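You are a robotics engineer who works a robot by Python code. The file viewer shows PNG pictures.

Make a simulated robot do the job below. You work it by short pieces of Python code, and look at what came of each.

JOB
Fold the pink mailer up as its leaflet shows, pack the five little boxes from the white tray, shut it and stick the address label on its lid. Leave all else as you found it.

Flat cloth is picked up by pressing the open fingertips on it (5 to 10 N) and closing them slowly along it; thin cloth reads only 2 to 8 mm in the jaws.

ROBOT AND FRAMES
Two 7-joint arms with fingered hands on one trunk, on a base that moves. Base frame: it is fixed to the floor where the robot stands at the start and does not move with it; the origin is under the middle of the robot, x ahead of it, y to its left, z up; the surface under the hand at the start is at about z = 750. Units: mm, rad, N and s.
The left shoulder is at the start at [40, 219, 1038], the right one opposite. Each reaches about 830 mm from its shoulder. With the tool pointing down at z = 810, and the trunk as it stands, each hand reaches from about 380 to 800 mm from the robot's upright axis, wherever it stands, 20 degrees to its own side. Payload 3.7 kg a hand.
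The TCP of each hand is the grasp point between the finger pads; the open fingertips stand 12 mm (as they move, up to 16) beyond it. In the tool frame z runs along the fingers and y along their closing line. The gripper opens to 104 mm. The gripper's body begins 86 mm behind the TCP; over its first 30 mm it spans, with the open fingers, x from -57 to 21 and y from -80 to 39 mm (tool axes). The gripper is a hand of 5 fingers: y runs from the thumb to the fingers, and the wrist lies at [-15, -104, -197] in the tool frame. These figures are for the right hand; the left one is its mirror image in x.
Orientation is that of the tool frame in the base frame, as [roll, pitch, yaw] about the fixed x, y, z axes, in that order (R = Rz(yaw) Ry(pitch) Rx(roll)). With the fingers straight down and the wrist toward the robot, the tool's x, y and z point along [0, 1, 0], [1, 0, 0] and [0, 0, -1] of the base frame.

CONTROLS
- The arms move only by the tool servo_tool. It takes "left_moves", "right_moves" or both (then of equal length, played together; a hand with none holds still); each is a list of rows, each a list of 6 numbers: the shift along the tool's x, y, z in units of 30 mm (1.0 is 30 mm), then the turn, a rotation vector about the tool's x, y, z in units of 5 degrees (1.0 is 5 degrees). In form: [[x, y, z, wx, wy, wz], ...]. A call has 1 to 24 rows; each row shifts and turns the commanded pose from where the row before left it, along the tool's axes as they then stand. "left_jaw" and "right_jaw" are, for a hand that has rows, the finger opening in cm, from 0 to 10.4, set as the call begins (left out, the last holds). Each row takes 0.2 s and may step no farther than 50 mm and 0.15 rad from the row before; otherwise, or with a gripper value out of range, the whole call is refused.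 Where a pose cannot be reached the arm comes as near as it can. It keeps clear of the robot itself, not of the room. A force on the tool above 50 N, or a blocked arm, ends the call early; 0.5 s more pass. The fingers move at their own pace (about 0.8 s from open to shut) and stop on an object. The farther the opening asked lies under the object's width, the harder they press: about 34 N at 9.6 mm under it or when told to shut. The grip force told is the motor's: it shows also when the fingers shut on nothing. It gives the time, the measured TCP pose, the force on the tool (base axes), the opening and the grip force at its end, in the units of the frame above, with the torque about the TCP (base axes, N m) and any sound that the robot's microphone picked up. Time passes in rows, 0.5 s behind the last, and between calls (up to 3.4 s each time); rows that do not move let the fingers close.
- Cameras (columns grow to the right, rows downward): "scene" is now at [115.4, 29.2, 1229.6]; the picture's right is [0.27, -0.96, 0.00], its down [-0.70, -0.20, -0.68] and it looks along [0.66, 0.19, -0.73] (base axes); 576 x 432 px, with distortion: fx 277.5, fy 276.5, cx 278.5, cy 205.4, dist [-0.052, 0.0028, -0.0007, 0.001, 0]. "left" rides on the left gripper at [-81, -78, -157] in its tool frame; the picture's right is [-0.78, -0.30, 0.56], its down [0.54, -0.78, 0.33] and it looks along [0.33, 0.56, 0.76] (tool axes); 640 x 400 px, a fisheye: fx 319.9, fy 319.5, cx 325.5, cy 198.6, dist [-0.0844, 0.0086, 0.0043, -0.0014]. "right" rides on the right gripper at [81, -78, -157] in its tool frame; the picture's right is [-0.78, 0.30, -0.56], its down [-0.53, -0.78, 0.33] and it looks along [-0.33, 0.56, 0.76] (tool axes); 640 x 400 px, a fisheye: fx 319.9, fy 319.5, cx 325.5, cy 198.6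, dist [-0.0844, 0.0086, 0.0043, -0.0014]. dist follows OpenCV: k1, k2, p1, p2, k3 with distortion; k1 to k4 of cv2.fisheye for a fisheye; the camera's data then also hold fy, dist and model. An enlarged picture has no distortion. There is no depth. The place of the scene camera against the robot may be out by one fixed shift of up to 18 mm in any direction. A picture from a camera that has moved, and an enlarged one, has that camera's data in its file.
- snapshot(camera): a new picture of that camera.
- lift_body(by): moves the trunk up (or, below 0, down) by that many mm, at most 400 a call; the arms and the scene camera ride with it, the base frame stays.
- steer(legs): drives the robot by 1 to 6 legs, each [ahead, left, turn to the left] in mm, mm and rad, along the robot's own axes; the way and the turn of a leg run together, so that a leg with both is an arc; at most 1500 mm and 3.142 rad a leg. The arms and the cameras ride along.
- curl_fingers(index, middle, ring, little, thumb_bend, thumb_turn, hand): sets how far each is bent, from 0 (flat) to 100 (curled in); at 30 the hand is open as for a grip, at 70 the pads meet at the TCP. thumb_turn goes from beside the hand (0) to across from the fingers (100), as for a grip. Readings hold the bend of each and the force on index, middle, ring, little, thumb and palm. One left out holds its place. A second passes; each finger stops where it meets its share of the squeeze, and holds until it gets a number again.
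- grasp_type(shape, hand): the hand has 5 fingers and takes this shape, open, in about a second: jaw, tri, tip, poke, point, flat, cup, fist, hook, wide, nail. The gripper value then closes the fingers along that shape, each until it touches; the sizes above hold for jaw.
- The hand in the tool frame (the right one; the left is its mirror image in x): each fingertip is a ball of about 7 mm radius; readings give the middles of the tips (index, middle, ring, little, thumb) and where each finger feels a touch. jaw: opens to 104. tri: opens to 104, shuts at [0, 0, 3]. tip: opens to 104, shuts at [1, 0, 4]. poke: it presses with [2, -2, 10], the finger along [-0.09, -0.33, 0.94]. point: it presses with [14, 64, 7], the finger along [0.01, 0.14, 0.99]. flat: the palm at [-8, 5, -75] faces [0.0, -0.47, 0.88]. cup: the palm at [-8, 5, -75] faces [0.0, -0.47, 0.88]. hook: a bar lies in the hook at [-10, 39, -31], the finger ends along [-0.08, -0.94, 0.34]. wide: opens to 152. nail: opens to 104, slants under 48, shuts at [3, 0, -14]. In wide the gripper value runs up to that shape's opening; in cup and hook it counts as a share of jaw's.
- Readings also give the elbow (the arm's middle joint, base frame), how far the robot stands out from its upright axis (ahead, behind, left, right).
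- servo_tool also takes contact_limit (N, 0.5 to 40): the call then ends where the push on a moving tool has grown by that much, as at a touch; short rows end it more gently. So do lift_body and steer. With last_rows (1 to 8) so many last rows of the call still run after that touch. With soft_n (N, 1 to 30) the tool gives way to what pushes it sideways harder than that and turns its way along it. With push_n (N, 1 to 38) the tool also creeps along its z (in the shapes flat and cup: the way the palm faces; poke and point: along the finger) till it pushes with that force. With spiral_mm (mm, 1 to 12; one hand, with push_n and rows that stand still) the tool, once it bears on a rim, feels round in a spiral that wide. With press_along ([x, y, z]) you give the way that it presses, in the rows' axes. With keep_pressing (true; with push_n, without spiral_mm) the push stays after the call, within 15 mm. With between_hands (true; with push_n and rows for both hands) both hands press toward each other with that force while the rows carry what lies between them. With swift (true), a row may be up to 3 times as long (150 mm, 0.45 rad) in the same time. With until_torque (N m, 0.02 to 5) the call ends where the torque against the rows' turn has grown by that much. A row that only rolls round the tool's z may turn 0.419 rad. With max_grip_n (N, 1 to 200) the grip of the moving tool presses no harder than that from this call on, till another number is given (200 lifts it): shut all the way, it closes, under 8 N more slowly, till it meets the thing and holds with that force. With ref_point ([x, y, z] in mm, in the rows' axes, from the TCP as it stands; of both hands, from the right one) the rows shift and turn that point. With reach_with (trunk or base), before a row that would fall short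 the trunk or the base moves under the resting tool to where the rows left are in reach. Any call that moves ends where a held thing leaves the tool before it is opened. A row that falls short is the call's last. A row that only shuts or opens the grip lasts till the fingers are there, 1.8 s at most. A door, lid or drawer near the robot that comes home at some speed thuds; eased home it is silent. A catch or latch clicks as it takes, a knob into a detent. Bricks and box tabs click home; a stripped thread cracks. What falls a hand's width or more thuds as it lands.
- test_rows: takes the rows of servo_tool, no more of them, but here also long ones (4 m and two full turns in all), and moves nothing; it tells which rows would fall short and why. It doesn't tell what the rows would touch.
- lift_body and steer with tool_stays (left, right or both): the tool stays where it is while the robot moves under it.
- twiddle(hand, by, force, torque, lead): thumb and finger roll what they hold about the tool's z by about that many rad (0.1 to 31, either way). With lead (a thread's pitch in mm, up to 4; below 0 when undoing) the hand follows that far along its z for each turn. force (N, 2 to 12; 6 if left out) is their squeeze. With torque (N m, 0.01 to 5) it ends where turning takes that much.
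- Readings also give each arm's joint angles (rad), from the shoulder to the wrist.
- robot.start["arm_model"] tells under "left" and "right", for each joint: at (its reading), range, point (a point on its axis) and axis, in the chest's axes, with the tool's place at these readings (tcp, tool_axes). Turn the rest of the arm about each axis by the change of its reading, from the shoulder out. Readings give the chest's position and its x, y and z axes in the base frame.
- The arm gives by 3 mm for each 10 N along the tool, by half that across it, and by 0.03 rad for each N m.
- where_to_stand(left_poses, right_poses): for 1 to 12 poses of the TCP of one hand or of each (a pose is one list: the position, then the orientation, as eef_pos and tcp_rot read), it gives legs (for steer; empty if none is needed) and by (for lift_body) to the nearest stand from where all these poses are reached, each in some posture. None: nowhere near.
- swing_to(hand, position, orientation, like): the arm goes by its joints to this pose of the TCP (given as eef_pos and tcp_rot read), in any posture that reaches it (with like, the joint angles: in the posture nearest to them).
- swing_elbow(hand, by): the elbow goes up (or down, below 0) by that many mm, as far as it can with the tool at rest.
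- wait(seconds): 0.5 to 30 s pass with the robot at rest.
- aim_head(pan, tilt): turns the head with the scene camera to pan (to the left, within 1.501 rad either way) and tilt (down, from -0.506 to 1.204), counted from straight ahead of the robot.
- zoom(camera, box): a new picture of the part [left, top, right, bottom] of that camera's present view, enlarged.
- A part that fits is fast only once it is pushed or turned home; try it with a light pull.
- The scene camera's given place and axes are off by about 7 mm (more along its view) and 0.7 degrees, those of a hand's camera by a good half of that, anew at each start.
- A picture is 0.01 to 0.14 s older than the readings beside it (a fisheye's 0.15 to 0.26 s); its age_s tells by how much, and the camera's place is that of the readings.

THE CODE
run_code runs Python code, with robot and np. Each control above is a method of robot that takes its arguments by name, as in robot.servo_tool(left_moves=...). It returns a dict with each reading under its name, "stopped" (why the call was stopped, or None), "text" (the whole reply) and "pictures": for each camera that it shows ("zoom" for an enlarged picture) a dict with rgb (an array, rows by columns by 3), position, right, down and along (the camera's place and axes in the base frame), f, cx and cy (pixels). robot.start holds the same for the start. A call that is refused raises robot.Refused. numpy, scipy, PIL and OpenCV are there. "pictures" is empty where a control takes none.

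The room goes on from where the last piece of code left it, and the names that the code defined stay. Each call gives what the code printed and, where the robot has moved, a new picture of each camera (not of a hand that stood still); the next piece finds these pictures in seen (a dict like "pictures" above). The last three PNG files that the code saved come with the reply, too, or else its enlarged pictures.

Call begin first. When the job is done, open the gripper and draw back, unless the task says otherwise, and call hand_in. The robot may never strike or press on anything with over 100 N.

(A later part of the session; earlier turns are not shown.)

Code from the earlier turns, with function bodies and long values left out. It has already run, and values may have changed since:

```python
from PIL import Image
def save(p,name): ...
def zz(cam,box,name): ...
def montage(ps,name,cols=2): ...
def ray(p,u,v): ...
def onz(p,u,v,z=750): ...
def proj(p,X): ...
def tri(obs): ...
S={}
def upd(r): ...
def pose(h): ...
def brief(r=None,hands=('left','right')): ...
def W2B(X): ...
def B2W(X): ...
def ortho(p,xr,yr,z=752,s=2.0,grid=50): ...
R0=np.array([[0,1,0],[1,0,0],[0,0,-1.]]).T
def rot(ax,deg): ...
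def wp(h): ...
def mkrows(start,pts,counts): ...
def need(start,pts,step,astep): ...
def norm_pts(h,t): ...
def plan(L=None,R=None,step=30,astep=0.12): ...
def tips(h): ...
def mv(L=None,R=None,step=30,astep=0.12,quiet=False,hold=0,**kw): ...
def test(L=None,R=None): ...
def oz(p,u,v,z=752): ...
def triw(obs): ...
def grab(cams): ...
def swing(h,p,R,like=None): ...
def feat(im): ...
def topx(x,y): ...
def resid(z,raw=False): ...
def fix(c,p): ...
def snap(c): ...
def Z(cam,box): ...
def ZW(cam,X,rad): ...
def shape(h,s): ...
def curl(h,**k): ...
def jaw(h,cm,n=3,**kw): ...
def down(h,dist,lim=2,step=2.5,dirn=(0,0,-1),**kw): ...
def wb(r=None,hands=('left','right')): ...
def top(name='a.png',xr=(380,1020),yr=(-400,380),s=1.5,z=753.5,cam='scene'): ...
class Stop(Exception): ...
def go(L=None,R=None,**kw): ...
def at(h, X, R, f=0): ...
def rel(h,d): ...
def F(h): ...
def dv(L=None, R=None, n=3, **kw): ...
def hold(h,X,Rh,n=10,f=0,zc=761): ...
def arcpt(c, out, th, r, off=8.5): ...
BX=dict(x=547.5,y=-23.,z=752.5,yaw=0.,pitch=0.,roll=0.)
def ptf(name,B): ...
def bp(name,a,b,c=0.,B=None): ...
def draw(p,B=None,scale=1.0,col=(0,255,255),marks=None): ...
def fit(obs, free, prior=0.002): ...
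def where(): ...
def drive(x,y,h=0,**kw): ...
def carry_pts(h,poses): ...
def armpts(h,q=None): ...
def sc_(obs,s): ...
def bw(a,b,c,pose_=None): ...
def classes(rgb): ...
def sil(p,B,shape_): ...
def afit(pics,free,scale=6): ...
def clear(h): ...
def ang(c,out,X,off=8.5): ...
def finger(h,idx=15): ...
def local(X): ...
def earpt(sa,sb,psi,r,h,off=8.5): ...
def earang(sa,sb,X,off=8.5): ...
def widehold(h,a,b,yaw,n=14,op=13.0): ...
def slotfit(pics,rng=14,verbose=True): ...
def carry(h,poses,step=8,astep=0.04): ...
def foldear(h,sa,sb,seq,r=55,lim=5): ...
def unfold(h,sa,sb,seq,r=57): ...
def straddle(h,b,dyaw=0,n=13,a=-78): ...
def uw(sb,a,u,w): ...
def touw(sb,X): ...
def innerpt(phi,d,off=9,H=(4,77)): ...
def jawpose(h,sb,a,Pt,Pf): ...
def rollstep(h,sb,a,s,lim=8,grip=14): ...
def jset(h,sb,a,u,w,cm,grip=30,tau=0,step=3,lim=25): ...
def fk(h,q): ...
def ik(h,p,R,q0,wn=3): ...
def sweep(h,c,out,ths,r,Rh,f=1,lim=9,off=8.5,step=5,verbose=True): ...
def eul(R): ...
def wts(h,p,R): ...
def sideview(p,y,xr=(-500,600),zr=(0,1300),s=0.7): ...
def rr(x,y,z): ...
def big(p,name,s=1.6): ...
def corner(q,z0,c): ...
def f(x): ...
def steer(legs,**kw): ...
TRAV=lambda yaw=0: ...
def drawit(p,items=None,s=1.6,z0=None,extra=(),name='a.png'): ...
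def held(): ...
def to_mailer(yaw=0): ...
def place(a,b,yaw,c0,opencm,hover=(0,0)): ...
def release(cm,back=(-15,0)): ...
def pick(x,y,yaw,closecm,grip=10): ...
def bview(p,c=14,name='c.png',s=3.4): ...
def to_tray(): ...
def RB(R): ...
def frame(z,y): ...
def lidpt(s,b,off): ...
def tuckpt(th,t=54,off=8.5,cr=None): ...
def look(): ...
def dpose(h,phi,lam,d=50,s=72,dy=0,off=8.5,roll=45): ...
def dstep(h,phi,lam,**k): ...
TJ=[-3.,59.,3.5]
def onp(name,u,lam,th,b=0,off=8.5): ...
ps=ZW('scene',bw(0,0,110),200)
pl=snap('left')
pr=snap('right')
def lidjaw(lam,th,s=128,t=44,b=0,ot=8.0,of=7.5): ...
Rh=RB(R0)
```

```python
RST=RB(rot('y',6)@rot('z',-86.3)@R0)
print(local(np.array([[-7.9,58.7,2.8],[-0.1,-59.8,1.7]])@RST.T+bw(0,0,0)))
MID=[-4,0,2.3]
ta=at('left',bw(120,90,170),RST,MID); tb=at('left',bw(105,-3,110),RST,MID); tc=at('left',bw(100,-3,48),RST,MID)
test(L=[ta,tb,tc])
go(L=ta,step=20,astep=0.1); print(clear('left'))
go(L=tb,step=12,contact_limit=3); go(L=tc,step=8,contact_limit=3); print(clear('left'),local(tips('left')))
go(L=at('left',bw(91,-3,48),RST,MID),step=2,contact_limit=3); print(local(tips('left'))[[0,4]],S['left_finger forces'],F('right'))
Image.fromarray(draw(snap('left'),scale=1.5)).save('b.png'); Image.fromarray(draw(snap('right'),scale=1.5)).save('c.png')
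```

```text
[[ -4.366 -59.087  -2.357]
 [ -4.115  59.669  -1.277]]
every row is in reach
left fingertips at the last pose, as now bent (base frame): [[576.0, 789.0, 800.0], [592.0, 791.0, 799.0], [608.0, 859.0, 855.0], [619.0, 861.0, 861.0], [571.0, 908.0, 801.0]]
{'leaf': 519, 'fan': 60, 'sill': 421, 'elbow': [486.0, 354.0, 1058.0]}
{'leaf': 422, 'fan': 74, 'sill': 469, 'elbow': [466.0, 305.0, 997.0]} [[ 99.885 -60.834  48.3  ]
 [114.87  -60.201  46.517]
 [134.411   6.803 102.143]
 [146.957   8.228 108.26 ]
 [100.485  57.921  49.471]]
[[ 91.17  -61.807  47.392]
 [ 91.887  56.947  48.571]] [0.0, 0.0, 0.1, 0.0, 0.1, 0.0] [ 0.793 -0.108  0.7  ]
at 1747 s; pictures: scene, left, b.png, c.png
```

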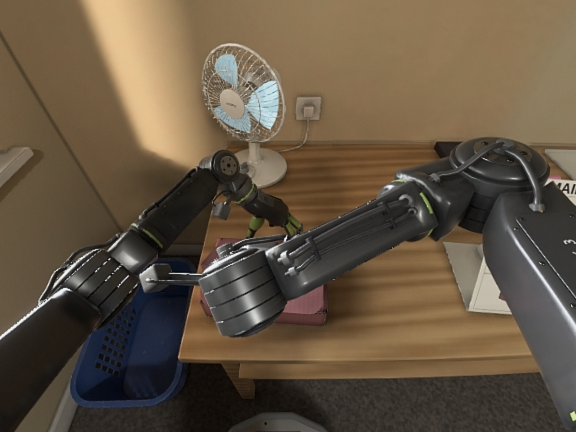

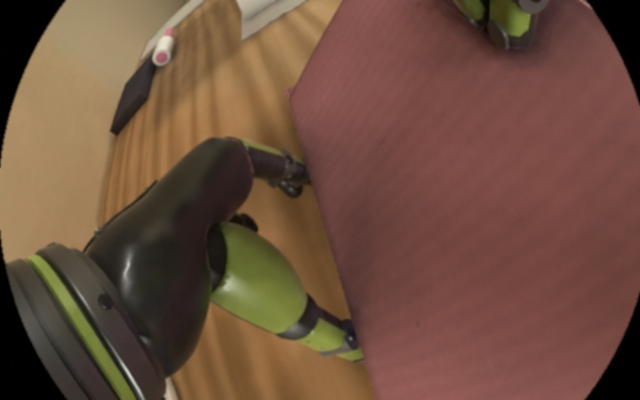

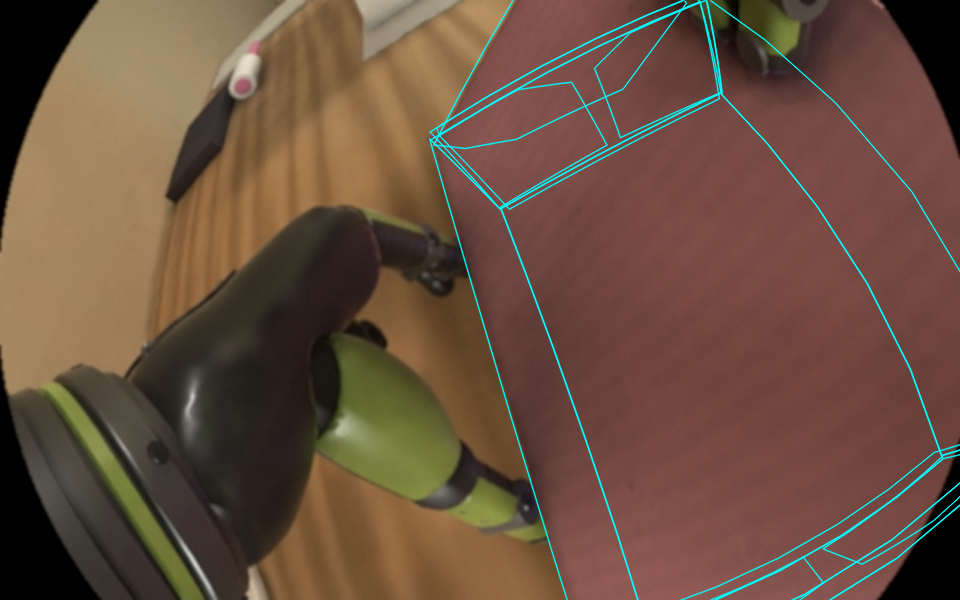

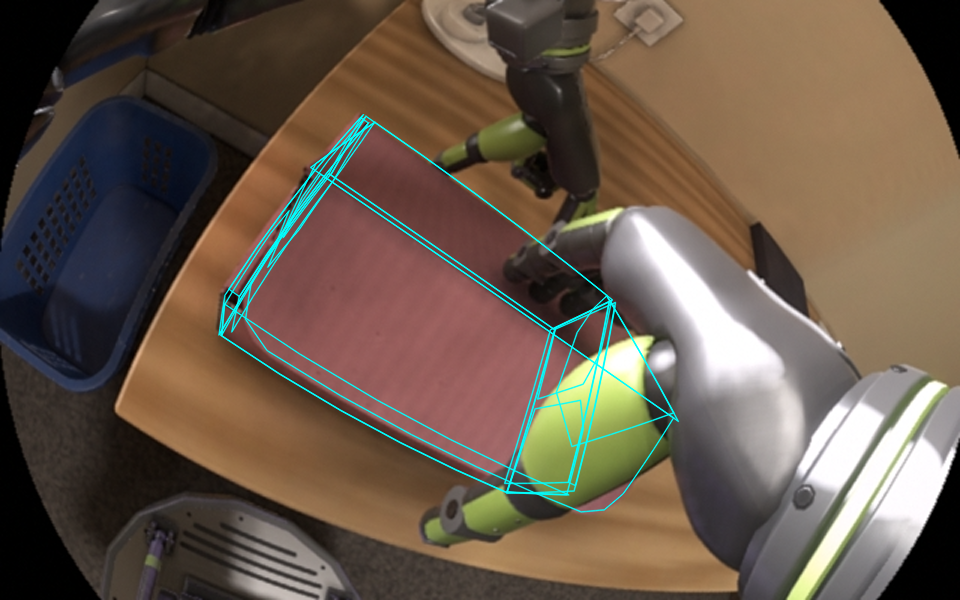

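```python
def jstep(lam,th,cm=None,s=127,t=44,lim=14,**k):
    pt,c,tau,Pf,Pt=lidjaw(lam,th,s,t,**k)
    if cm is None: cm=c
    pose_=at('right',bw(*Pf),pt[1],[0,(cm*10+15)/2,3.5])
    r=mv(R=pose_,right_jaw=float(cm),step=3,astep=0.05,contact_limit=lim,max_grip_n=20,quiet=True,hold=2)
    T=local(tips('right')); print(lam,th,round(cm,1),S['right_width'],'f',np.round(T[1],0),'t',np.round(T[4],0),np.round(F('right'),1),S['right_finger forces'],'L',np.round(F('left'),1),S['left_finger forces'],r.get('heard'),r['stopped'],'REACH' if 'out of reach' in r['text'] else '')
    BX.update(lid=lam,tuck=th)
    if r['stopped']: raise Stop(r['stopped'])
for cm in (9.2,8.0,6.9,6.0): jstep(58,66,cm)
for lam,th in ((58,72),(59,83),(60,95)): jstep(lam,th)
def look2():
    Image.fromarray(draw(ZW('scene',bw(-40,0,80),190),scale=2)).save('a.png'); Image.fromarray(draw(ZW('right',bw(-60,60,90),110),scale=1.5)).save('c.png')
look2()
```

```text
58 66 9.2 93.7 f [-18. -12. 151.] t [-125.   -0.  142.] [0.  0.3 1.7] [0.4, 0.7, 0.0, 0.0, 0.0, 0.0] L [-0.8  0.8 -0.3] [0.0, 0.1, 0.1, 0.1, 0.0, 0.1] None None 
58 66 8.0 89.5 f [-16. -11. 151.] t [-111.    0.  143.] [ 1.  -0.5  0. ] [1.0, 0.0, 0.0, 0.0, 0.0, 0.0] L [ 0.4 -0.2 -0.6] [0.0, 0.0, 0.0, 0.0, 0.1, 0.0] None None 
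58 66 6.9 86.6 f [ -9. -11. 153.] t [-102.   -1.  144.] [-0.1 -0.4  0.2] [0.7, 0.0, 0.0, 0.1, 0.0, 0.0] L [1.1 0.  0.3] [0.0, 0.0, 0.1, 0.0, 0.1, 0.0] None None 
58 66 6.0 84.4 f [ -6. -11. 151.] t [-97.  -0. 142.] [-0.9 -0.3  1.8] [0.8, 0.0, 0.0, 0.0, 0.7, 0.0] L [ 0.4 -0.6  0. ] [0.0, 0.0, 0.1, 0.0, 0.1, 0.0] None None 
58 72 5.3 74.1 f [ -8. -11. 153.] t [-92.  -1. 140.] [-0.2 -0.2  1.6] [1.0, 0.0, 0.0, 0.0, 0.9, 0.1] L [-0.3 -0.7  0. ] [0.0, 0.0, 0.0, 0.0, 0.1, 0.0] None None 
59 83 5.0 50.0 f [-20. -11. 150.] t [-82.   0. 132.] [-0.9  0.7  1.1] [1.3, 0.0, 0.1, 0.0, 1.6, 0.0] L [ 0.4 -0.1  0. ] [0.0, 0.0, 0.0, 0.1, 0.0, 0.0] None None 
STOP: stopped in row 6 (right hand): the held thing left the tool; the commanded pose is now the measured one
R [534.8  89.3 890.9] z [ 0.43 -0.04 -0.9 ] y [ 0.9  -0.08  0.43] F [-1.1 -0.5  1.6] w 47.4 ff [0.1, 0.0, 0.1, 0.0, 1.9, 0.1]
60 95 4.6 47.4 f [-22.  -9. 148.] t [-80.   1. 122.] [-1.1 -0.5  1.6] [0.1, 0.0, 0.1, 0.0, 1.9, 0.1] L [ 1.8  0.2 -0.4] [1.1, 0.0, 0.0, 0.0, 0.2, 0.0] None stopped in row 6 (right hand): the held thing left the tool; the commanded pose is now the measured one 
Traceback (most recent call last):
  File "code172", line 10, in <module>
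    for lam,th in ((58,72),(59,83),(60,95)): jstep(lam,th)
                                             ~~~~~^^^^^^^^
  File "code172", line 8, in jstep
    if r['stopped']: raise Stop(r['stopped'])
                     ^^^^^^^^^^^^^^^^^^^^^^^^
Stop: stopped in row 6 (right hand): the held thing left the tool; the commanded pose is now the measured one
at 1759 s; pictures: scene, right
```

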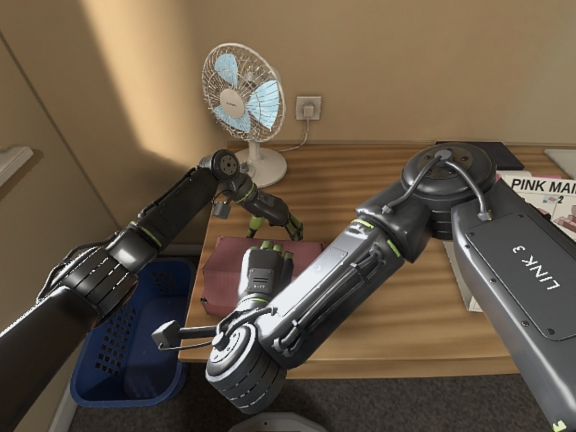

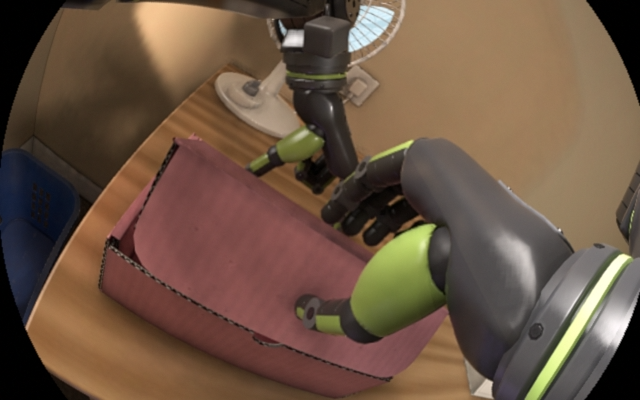

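```python
ps=ZW('scene',bw(-40,0,80),190); pr=ZW('right',bw(-60,60,90),110); pl=snap('left')
Image.fromarray(draw(ps,scale=2)).save('a.png'); Image.fromarray(draw(pr,scale=1.5)).save('c.png'); big(pr,'b.png',1.5)
```

```text
at 1759 s; pictures: a.png, c.png, b.png
```

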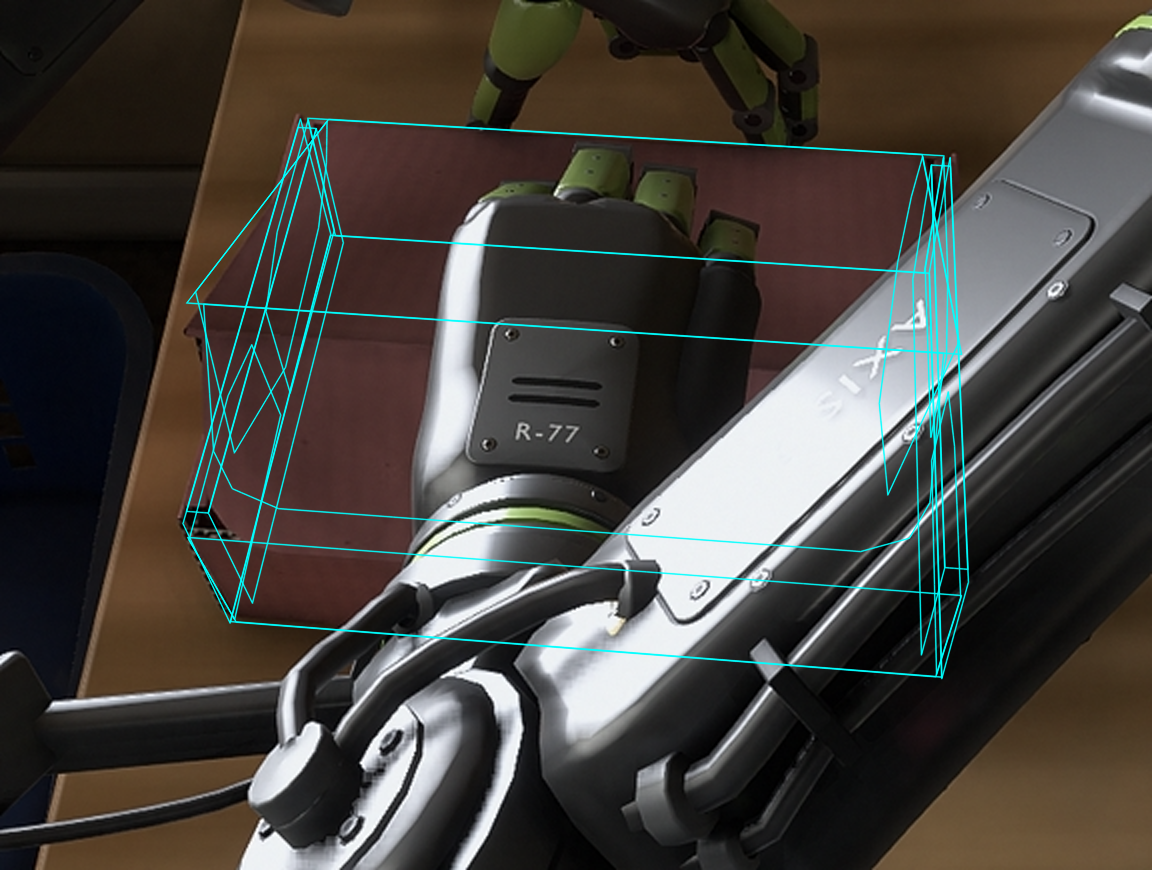

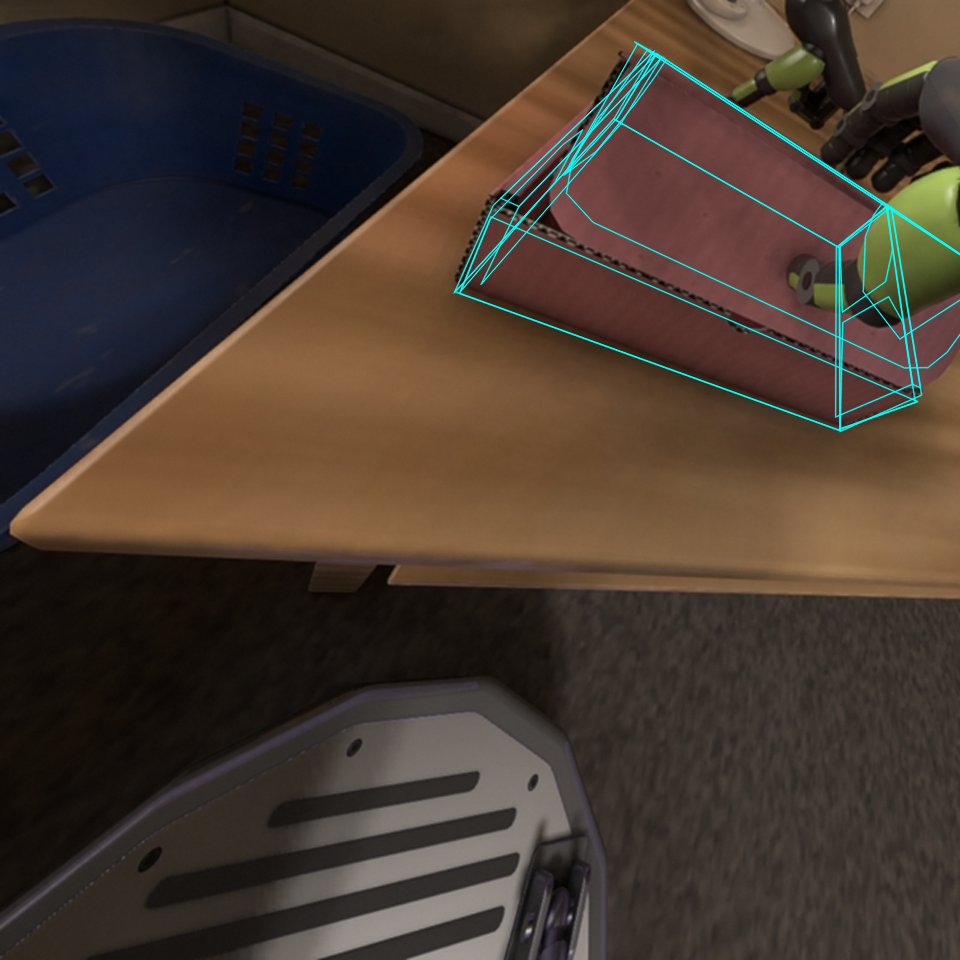

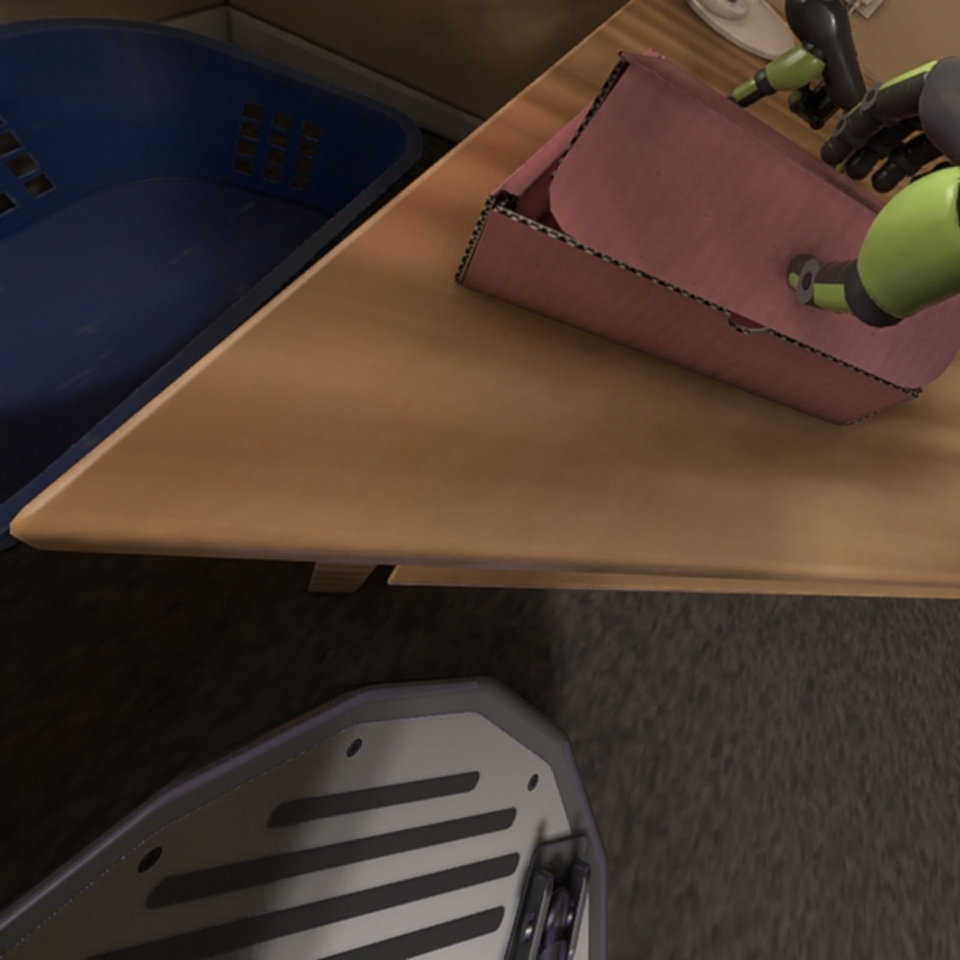

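```python
def jstep2(*a,**k):
    try: jstep(*a,**k)
    except Stop as e:
        if 'held thing left' in str(e): jstep(*a,**k)
        else: raise
jstep2(60,101,cm=4.2,t=46); jstep2(61,108,cm=4.2,t=46)
def look2():
    Image.fromarray(draw(ZW('scene',bw(-40,40,80),150),scale=2)).save('a.png'); p=Z('right',[90,130,330,350]); Image.fromarray(draw(p,scale=1.5)).save('c.png'); big(p,'b.png',1.5)
look2()
```

```text
60 101 4.2 43.7 f [-23. -12. 147.] t [-74.  -1. 118.] [-2.7  0.8  1.3] [0.1, 0.0, 0.0, 0.0, 2.9, 0.0] L [ 3.8 -2.4 -0.1] [2.8, 0.1, 0.0, 0.0, 1.3, 0.0] None None 
61 108 4.2 41.5 f [-24. -11. 147.] t [-69.   0. 114.] [-4.3  1.4  1.9] [0.0, 0.1, 0.0, 0.1, 4.5, 0.1] L [ 4.2 -0.6 -0.1] [2.7, 0.0, 0.1, 0.1, 1.7, 0.0] None None
at 1762 s; pictures: scene, right, a.png, c.png, b.png
```

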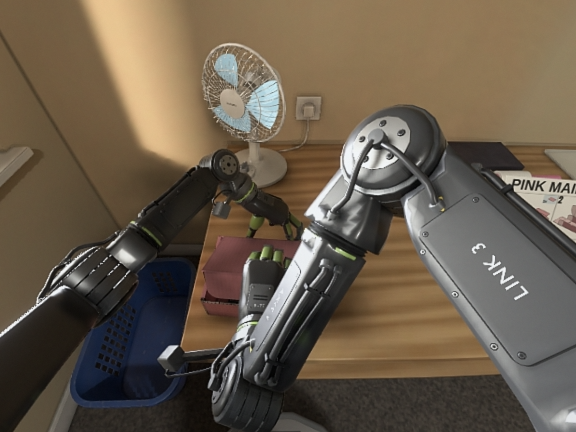

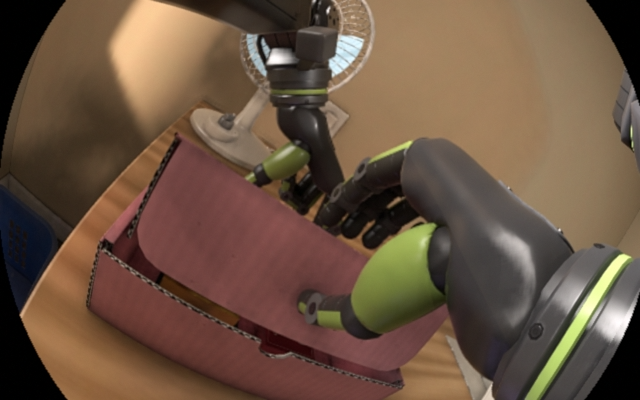

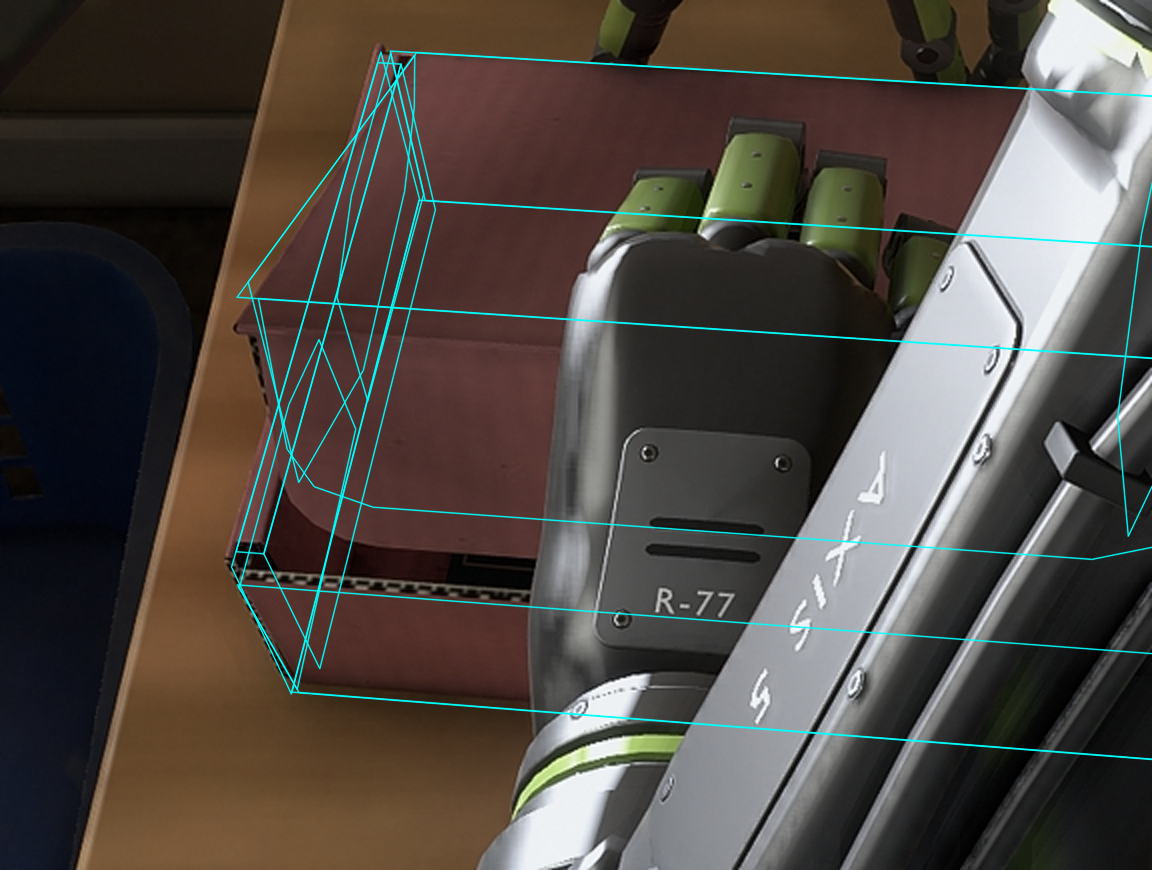

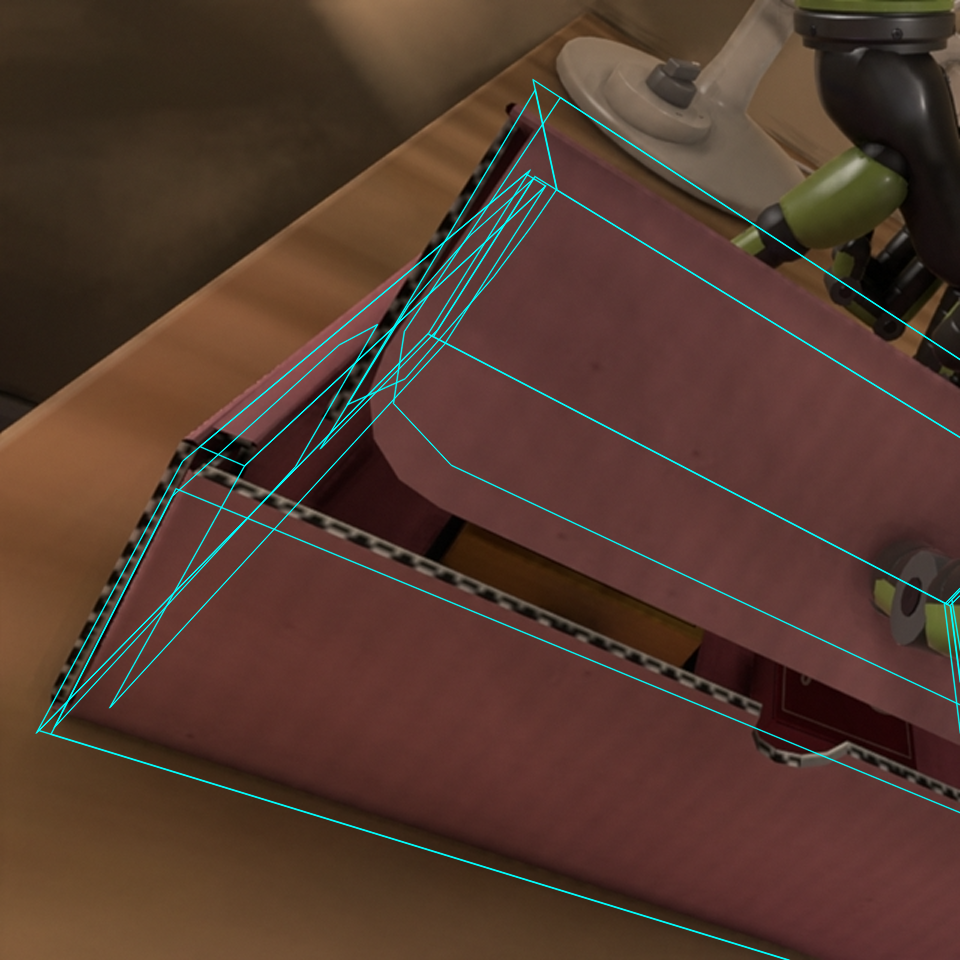

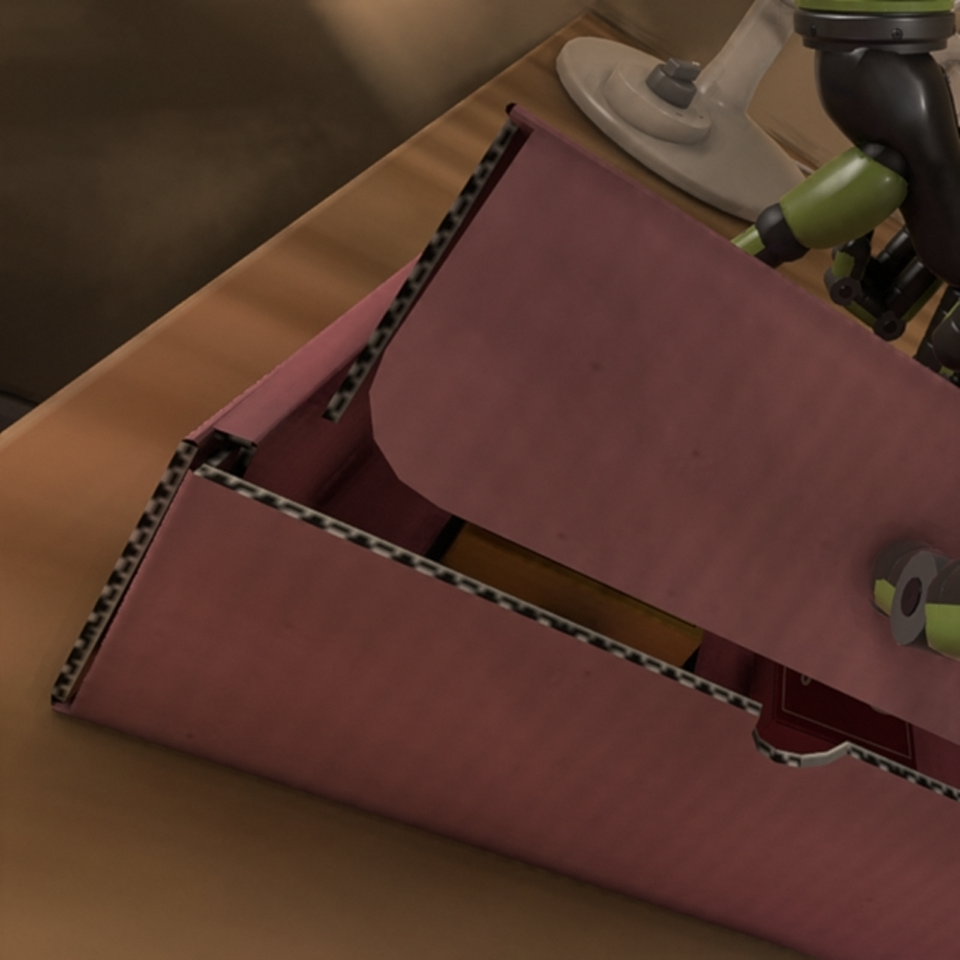

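```python
jstep2(65,107,cm=4.2,t=44); jstep2(69,106,cm=4.2,t=43); jstep2(72,105,cm=4.2,t=40)
look2()
```

```text
65 107 4.2 41.7 f [-28. -11. 137.] t [-73.  -0. 101.] [-1.3  1.2  0.9] [0.0, 0.1, 0.1, 0.0, 3.0, 0.1] L [ 2.5 -0.2  0.6] [1.7, 0.0, 0.0, 0.0, 1.2, 0.1] None None 
69 106 4.2 43.0 f [-30. -10. 131.] t [-73.   2.  95.] [-3.8  0.7  1.5] [0.0, 0.1, 0.0, 0.1, 3.5, 0.0] L [ 3.3 -1.2  0.4] [2.0, 0.0, 0.1, 0.0, 1.0, 0.0] None None 
72 105 4.2 43.0 f [-30. -10. 131.] t [-73.   2.  94.] [-3.4  0.2  0.9] [0.0, 0.0, 0.1, 0.0, 3.5, 0.1] L [3.5 0.7 0.3] [1.8, 0.0, 0.0, 0.1, 1.6, 0.1] None None REACH
at 1767 s; pictures: scene, right, left, a.png, c.png, b.png
```

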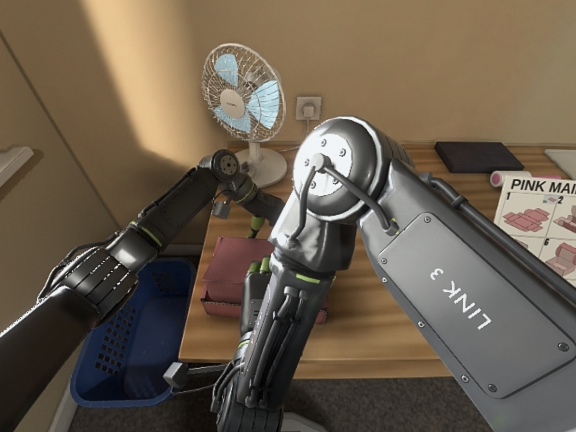

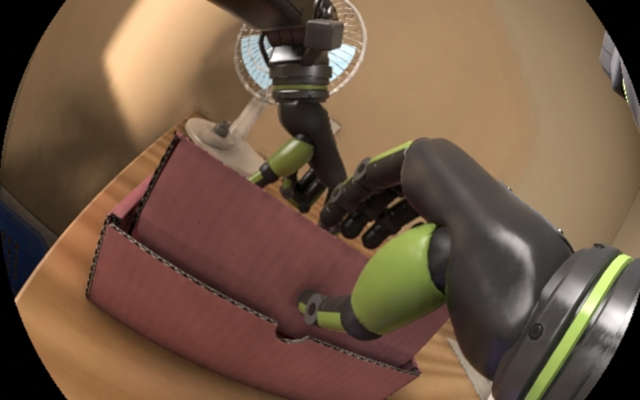

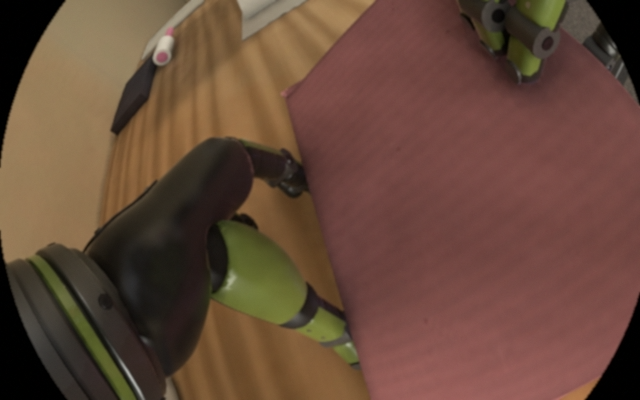

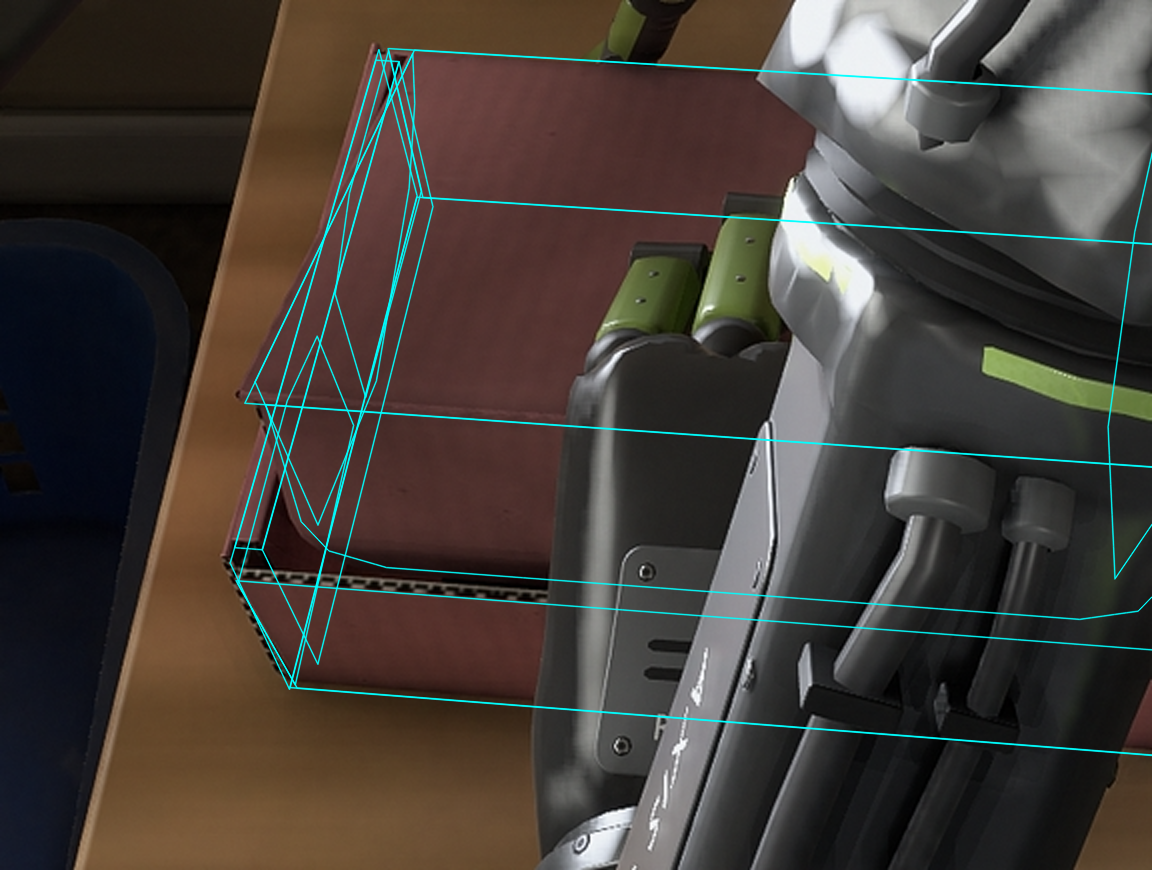

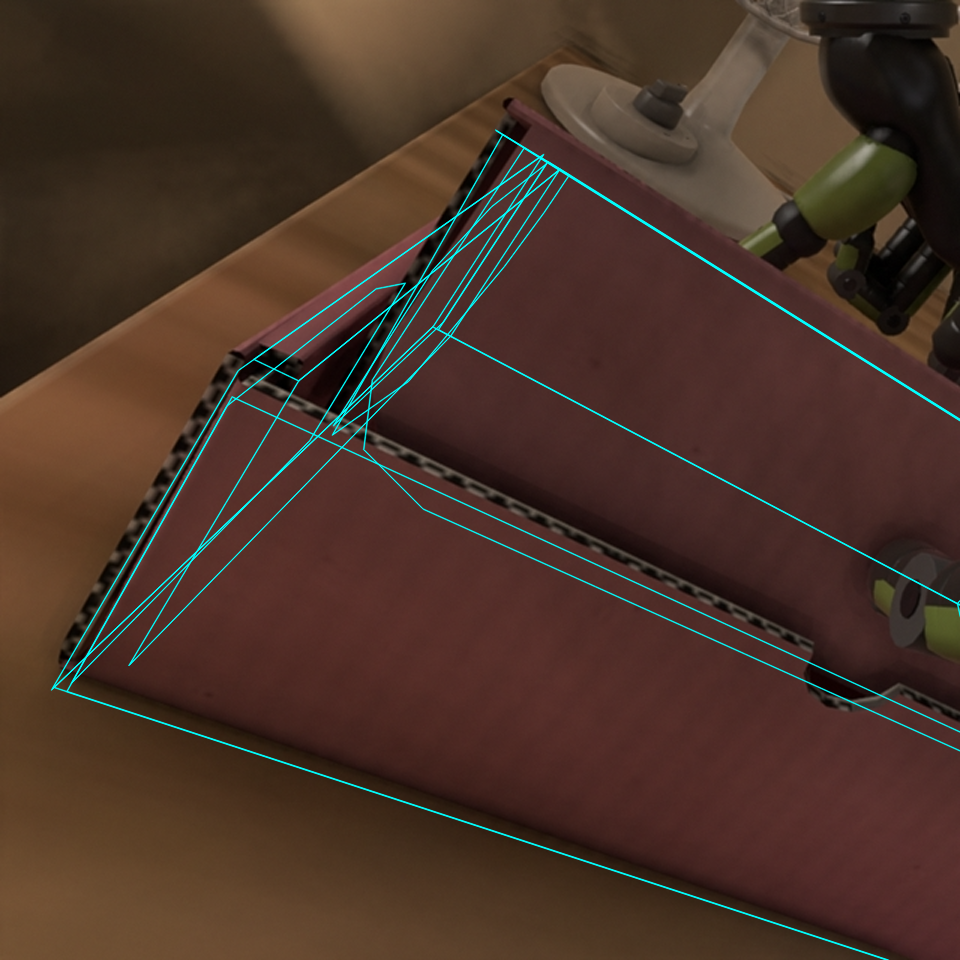

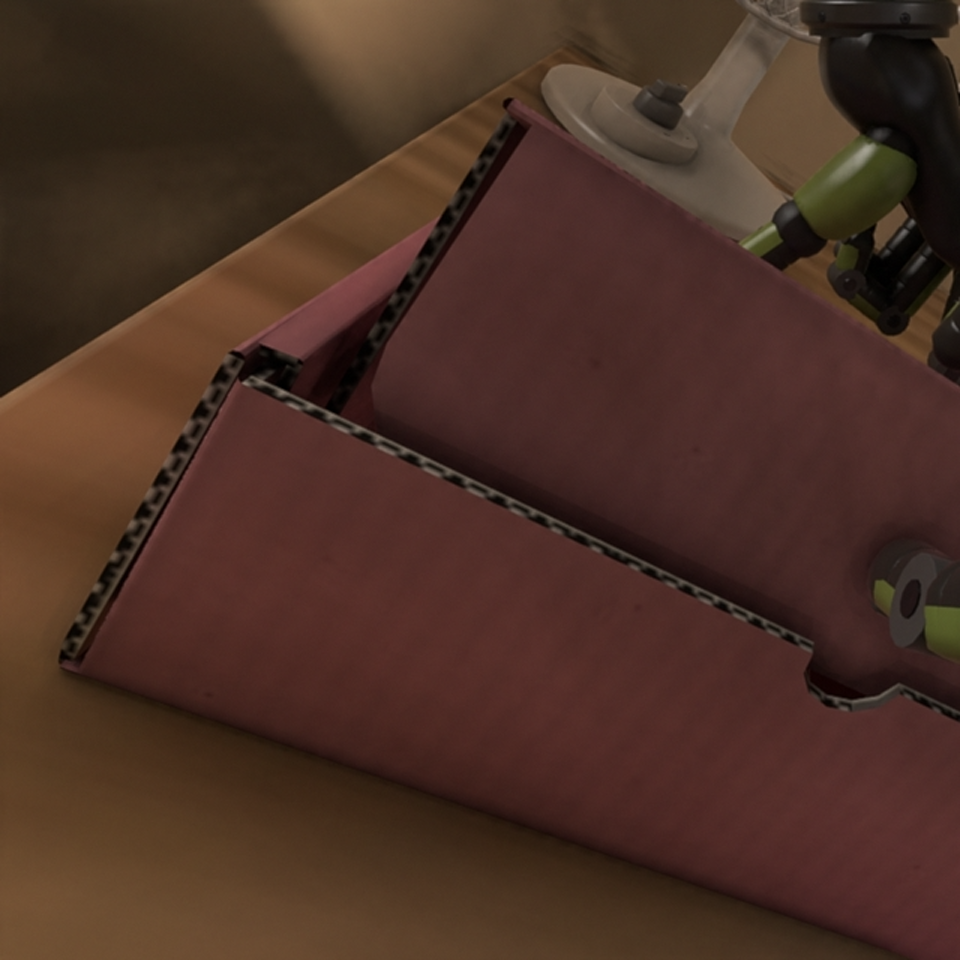

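```python
wb(); print(np.round(local(tips('right')),1)); print(np.round(local(tips('left')),1)); print(S.keys())
print(S['right_elbow'] if 'right_elbow' in S else '', S.get('right_joints'))
look()
```

```text
L [681.6  73.1 801.9] z [-0.1   0.01 -0.99] y [-0.02 -1.   -0.01] F [3.5 0.7 0.3] w 95.5 ff [1.8, 0.0, 0.0, 0.1, 1.6, 0.1]
R [532.8  89.8 868.2] z [ 0.66 -0.06 -0.75] y [ 0.75 -0.07  0.66] F [-3.4  0.2  0.9] w 43.0 ff [0.0, 0.0, 0.1, 0.0, 3.5, 0.1]
[[-30.2   7.6 131.4]
 [-30.   -9.9 131.3]
 [-32.  -25.3 134.4]
 [-38.9 -41.5 144.7]
 [-73.5   2.   94.4]]
[[ 91.6 -53.1  45.7]
 [106.8 -60.6  45.2]
 [126.2   6.4 100.9]
 [138.8   7.9 107. ]
 [ 91.7  60.8  52.1]]
dict_keys(['stopped', 'time', 'left_eef_pos', 'left_tcp_rot', 'left_contact_force', 'left_wrist_torque', 'left_width', 'left_finger_force', 'left_shape', 'left_bend', 'left_finger forces', 'left_fingertips', 'left_joint angles', 'left_elbow', 'right_eef_pos', 'right_tcp_rot', 'right_contact_force', 'right_wrist_torque', 'right_width', 'right_finger_force', 'right_shape', 'right_bend', 'right_finger forces', 'right_fingertips', 'right_joint angles', 'right_elbow', 'trunk travel left (down, up)', 'robot x, y, heading', 'stands out', 'chest position', 'chest axes', 'head pan, tilt', "left joints allow a turn about the tool's z of", "right joints allow a turn about the tool's z of", 'left_mean force', 'right_mean force', 'right hand out of reach, approached as far as the arm can', 'right_touch', 'stopped in row 15 (right hand)', 'stopped in row 13 (right hand)', 'stopped in row 10 (right hand)', 'stopped in row 3 (right hand)', 'stopped in row 12 (right hand)', 'left_touch', 'stopped in row 14 (right hand)', 'left hand out of reach, approached as far as the arm can', 'stopped in row 9 (left hand)', 'stopped in row 9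 (right hand)', 'stopped in row 6 (left hand)', 'stopped in row 5 (right hand)', 'stopped in row 8 (left hand)', 'left_still pressing with', 'right_still pressing with', 'stopped in row 8 (right hand)', 'stopped in row 7 (right hand)', 'stopped in row 3 (left hand)', 'stopped in row 4 (right hand)', 'heard', 'stopped in row 17 (right hand)', 'stopped in row 11 (right hand)', 'stopped in row 6 (right hand)'])
[376.2, 738.4, 1177.7] None
at 1767 s; pictures: a.png, b.png, c.png
```

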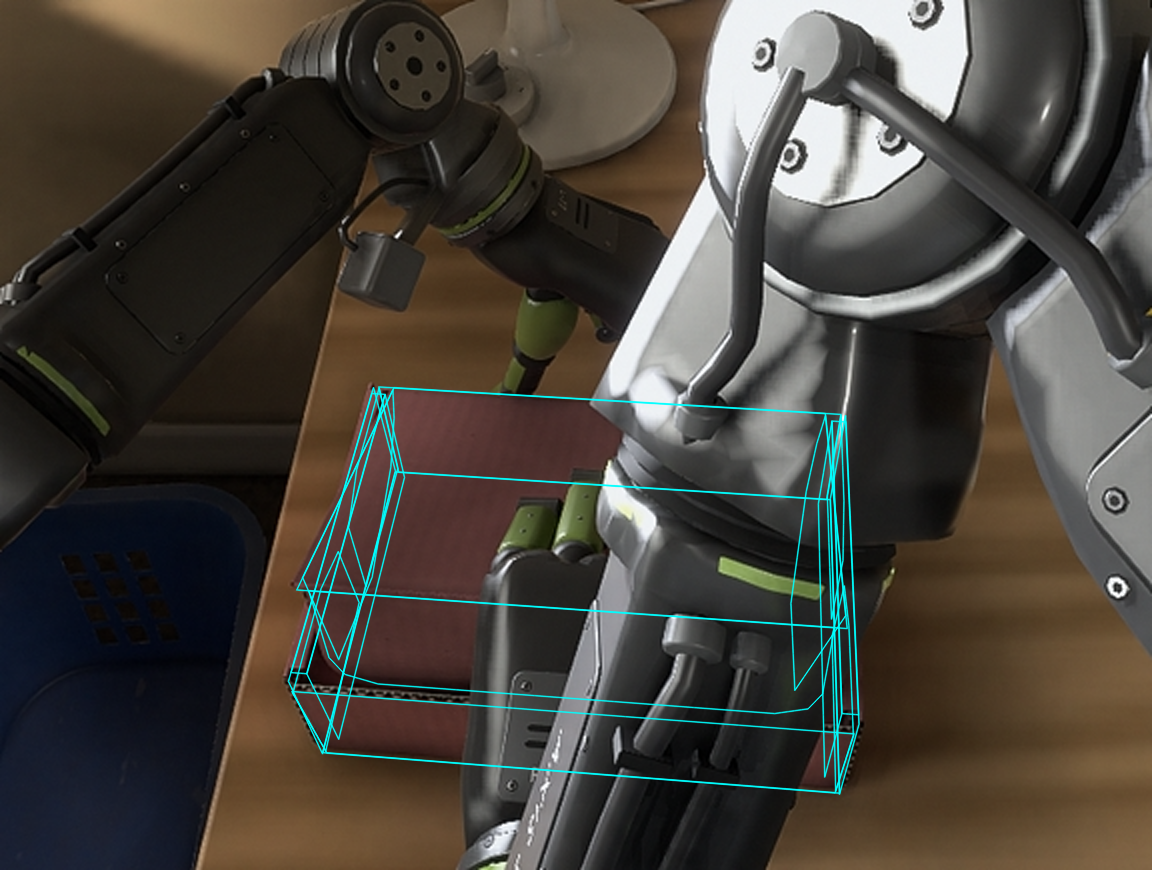

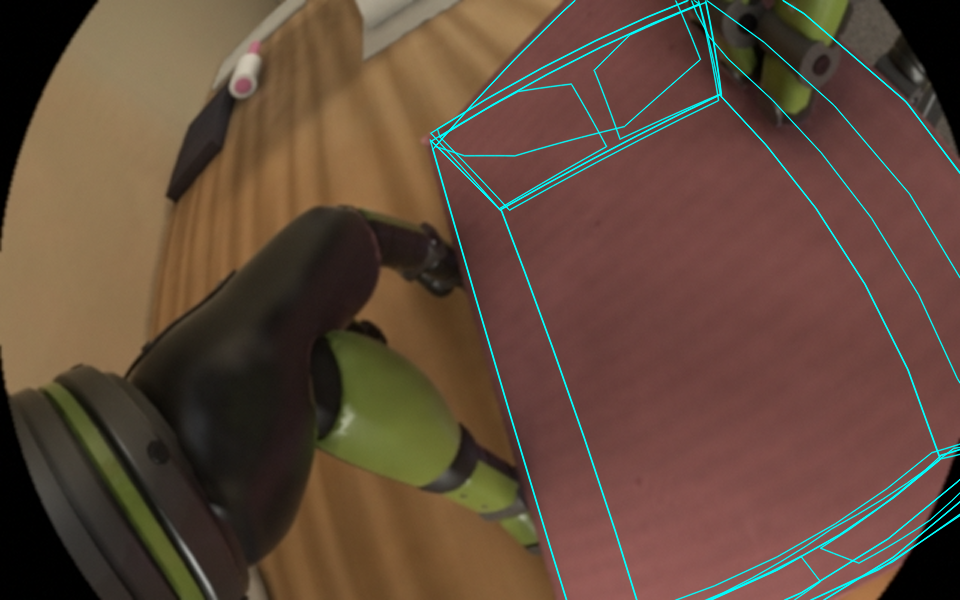

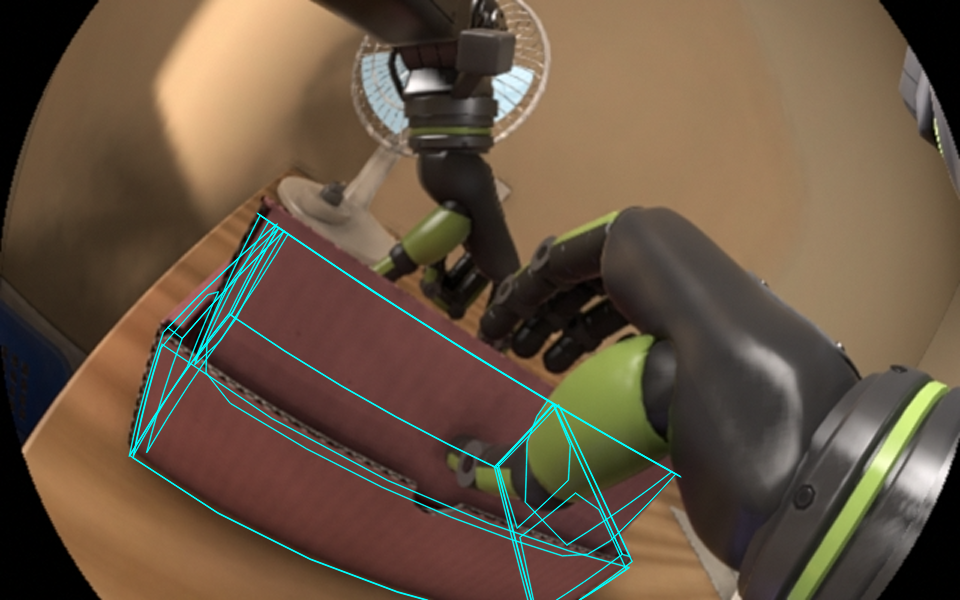

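```python
def lstep(lam,tau,s=125,cm=4.2,lim=10,b=0,of=7.5,**k):
    Pf=local(onp('lid',s,lam,100,b,of))
    pose_=at('right',bw(*Pf),RB(rot('y',-tau)@R0),[0,(cm*10+15)/2,3.5])
    for i in range(2):
        r=mv(R=pose_,step=3,astep=0.04,contact_limit=lim,quiet=True,hold=2,**k)
        if not(r['stopped'] and 'held thing left' in r['stopped']): break
    T=local(tips('right')); print(lam,tau,S['right_width'],'f',np.round(T[1],0),'t',np.round(T[4],0),np.round(F('right'),1),S['right_finger forces'],'L',np.round(F('left'),1),S['left_finger forces'],r.get('heard'),r['stopped'],'REACH' if 'out of reach' in r['text'] else '')
    BX.update(lid=lam)
    if r['stopped']: raise Stop(r['stopped'])
lstep(73,42); lstep(76,37)
BX['tuck']=100
look2()
```

```text
73 42 42.1 f [-29. -13. 127.] t [-72.  -1.  90.] [-3.4  0.8  0.5] [0.1, 0.0, 0.1, 0.0, 4.0, 0.1] L [ 2.4 -0.3  1.5] [1.5, 0.1, 0.0, 0.0, 1.8, 0.0] None None REACH
76 37 43.7 f [-34.  -9. 116.] t [-81.   1.  84.] [-0.3 -0.7  1.4] [0.5, 0.3, 0.0, 0.0, 0.2, 0.0] L [ 0.3 -0.1 -0.2] [0.1, 0.0, 0.1, 0.0, 0.0, 0.1] None None
at 1770 s; pictures: scene, right, a.png, c.png, b.png
```

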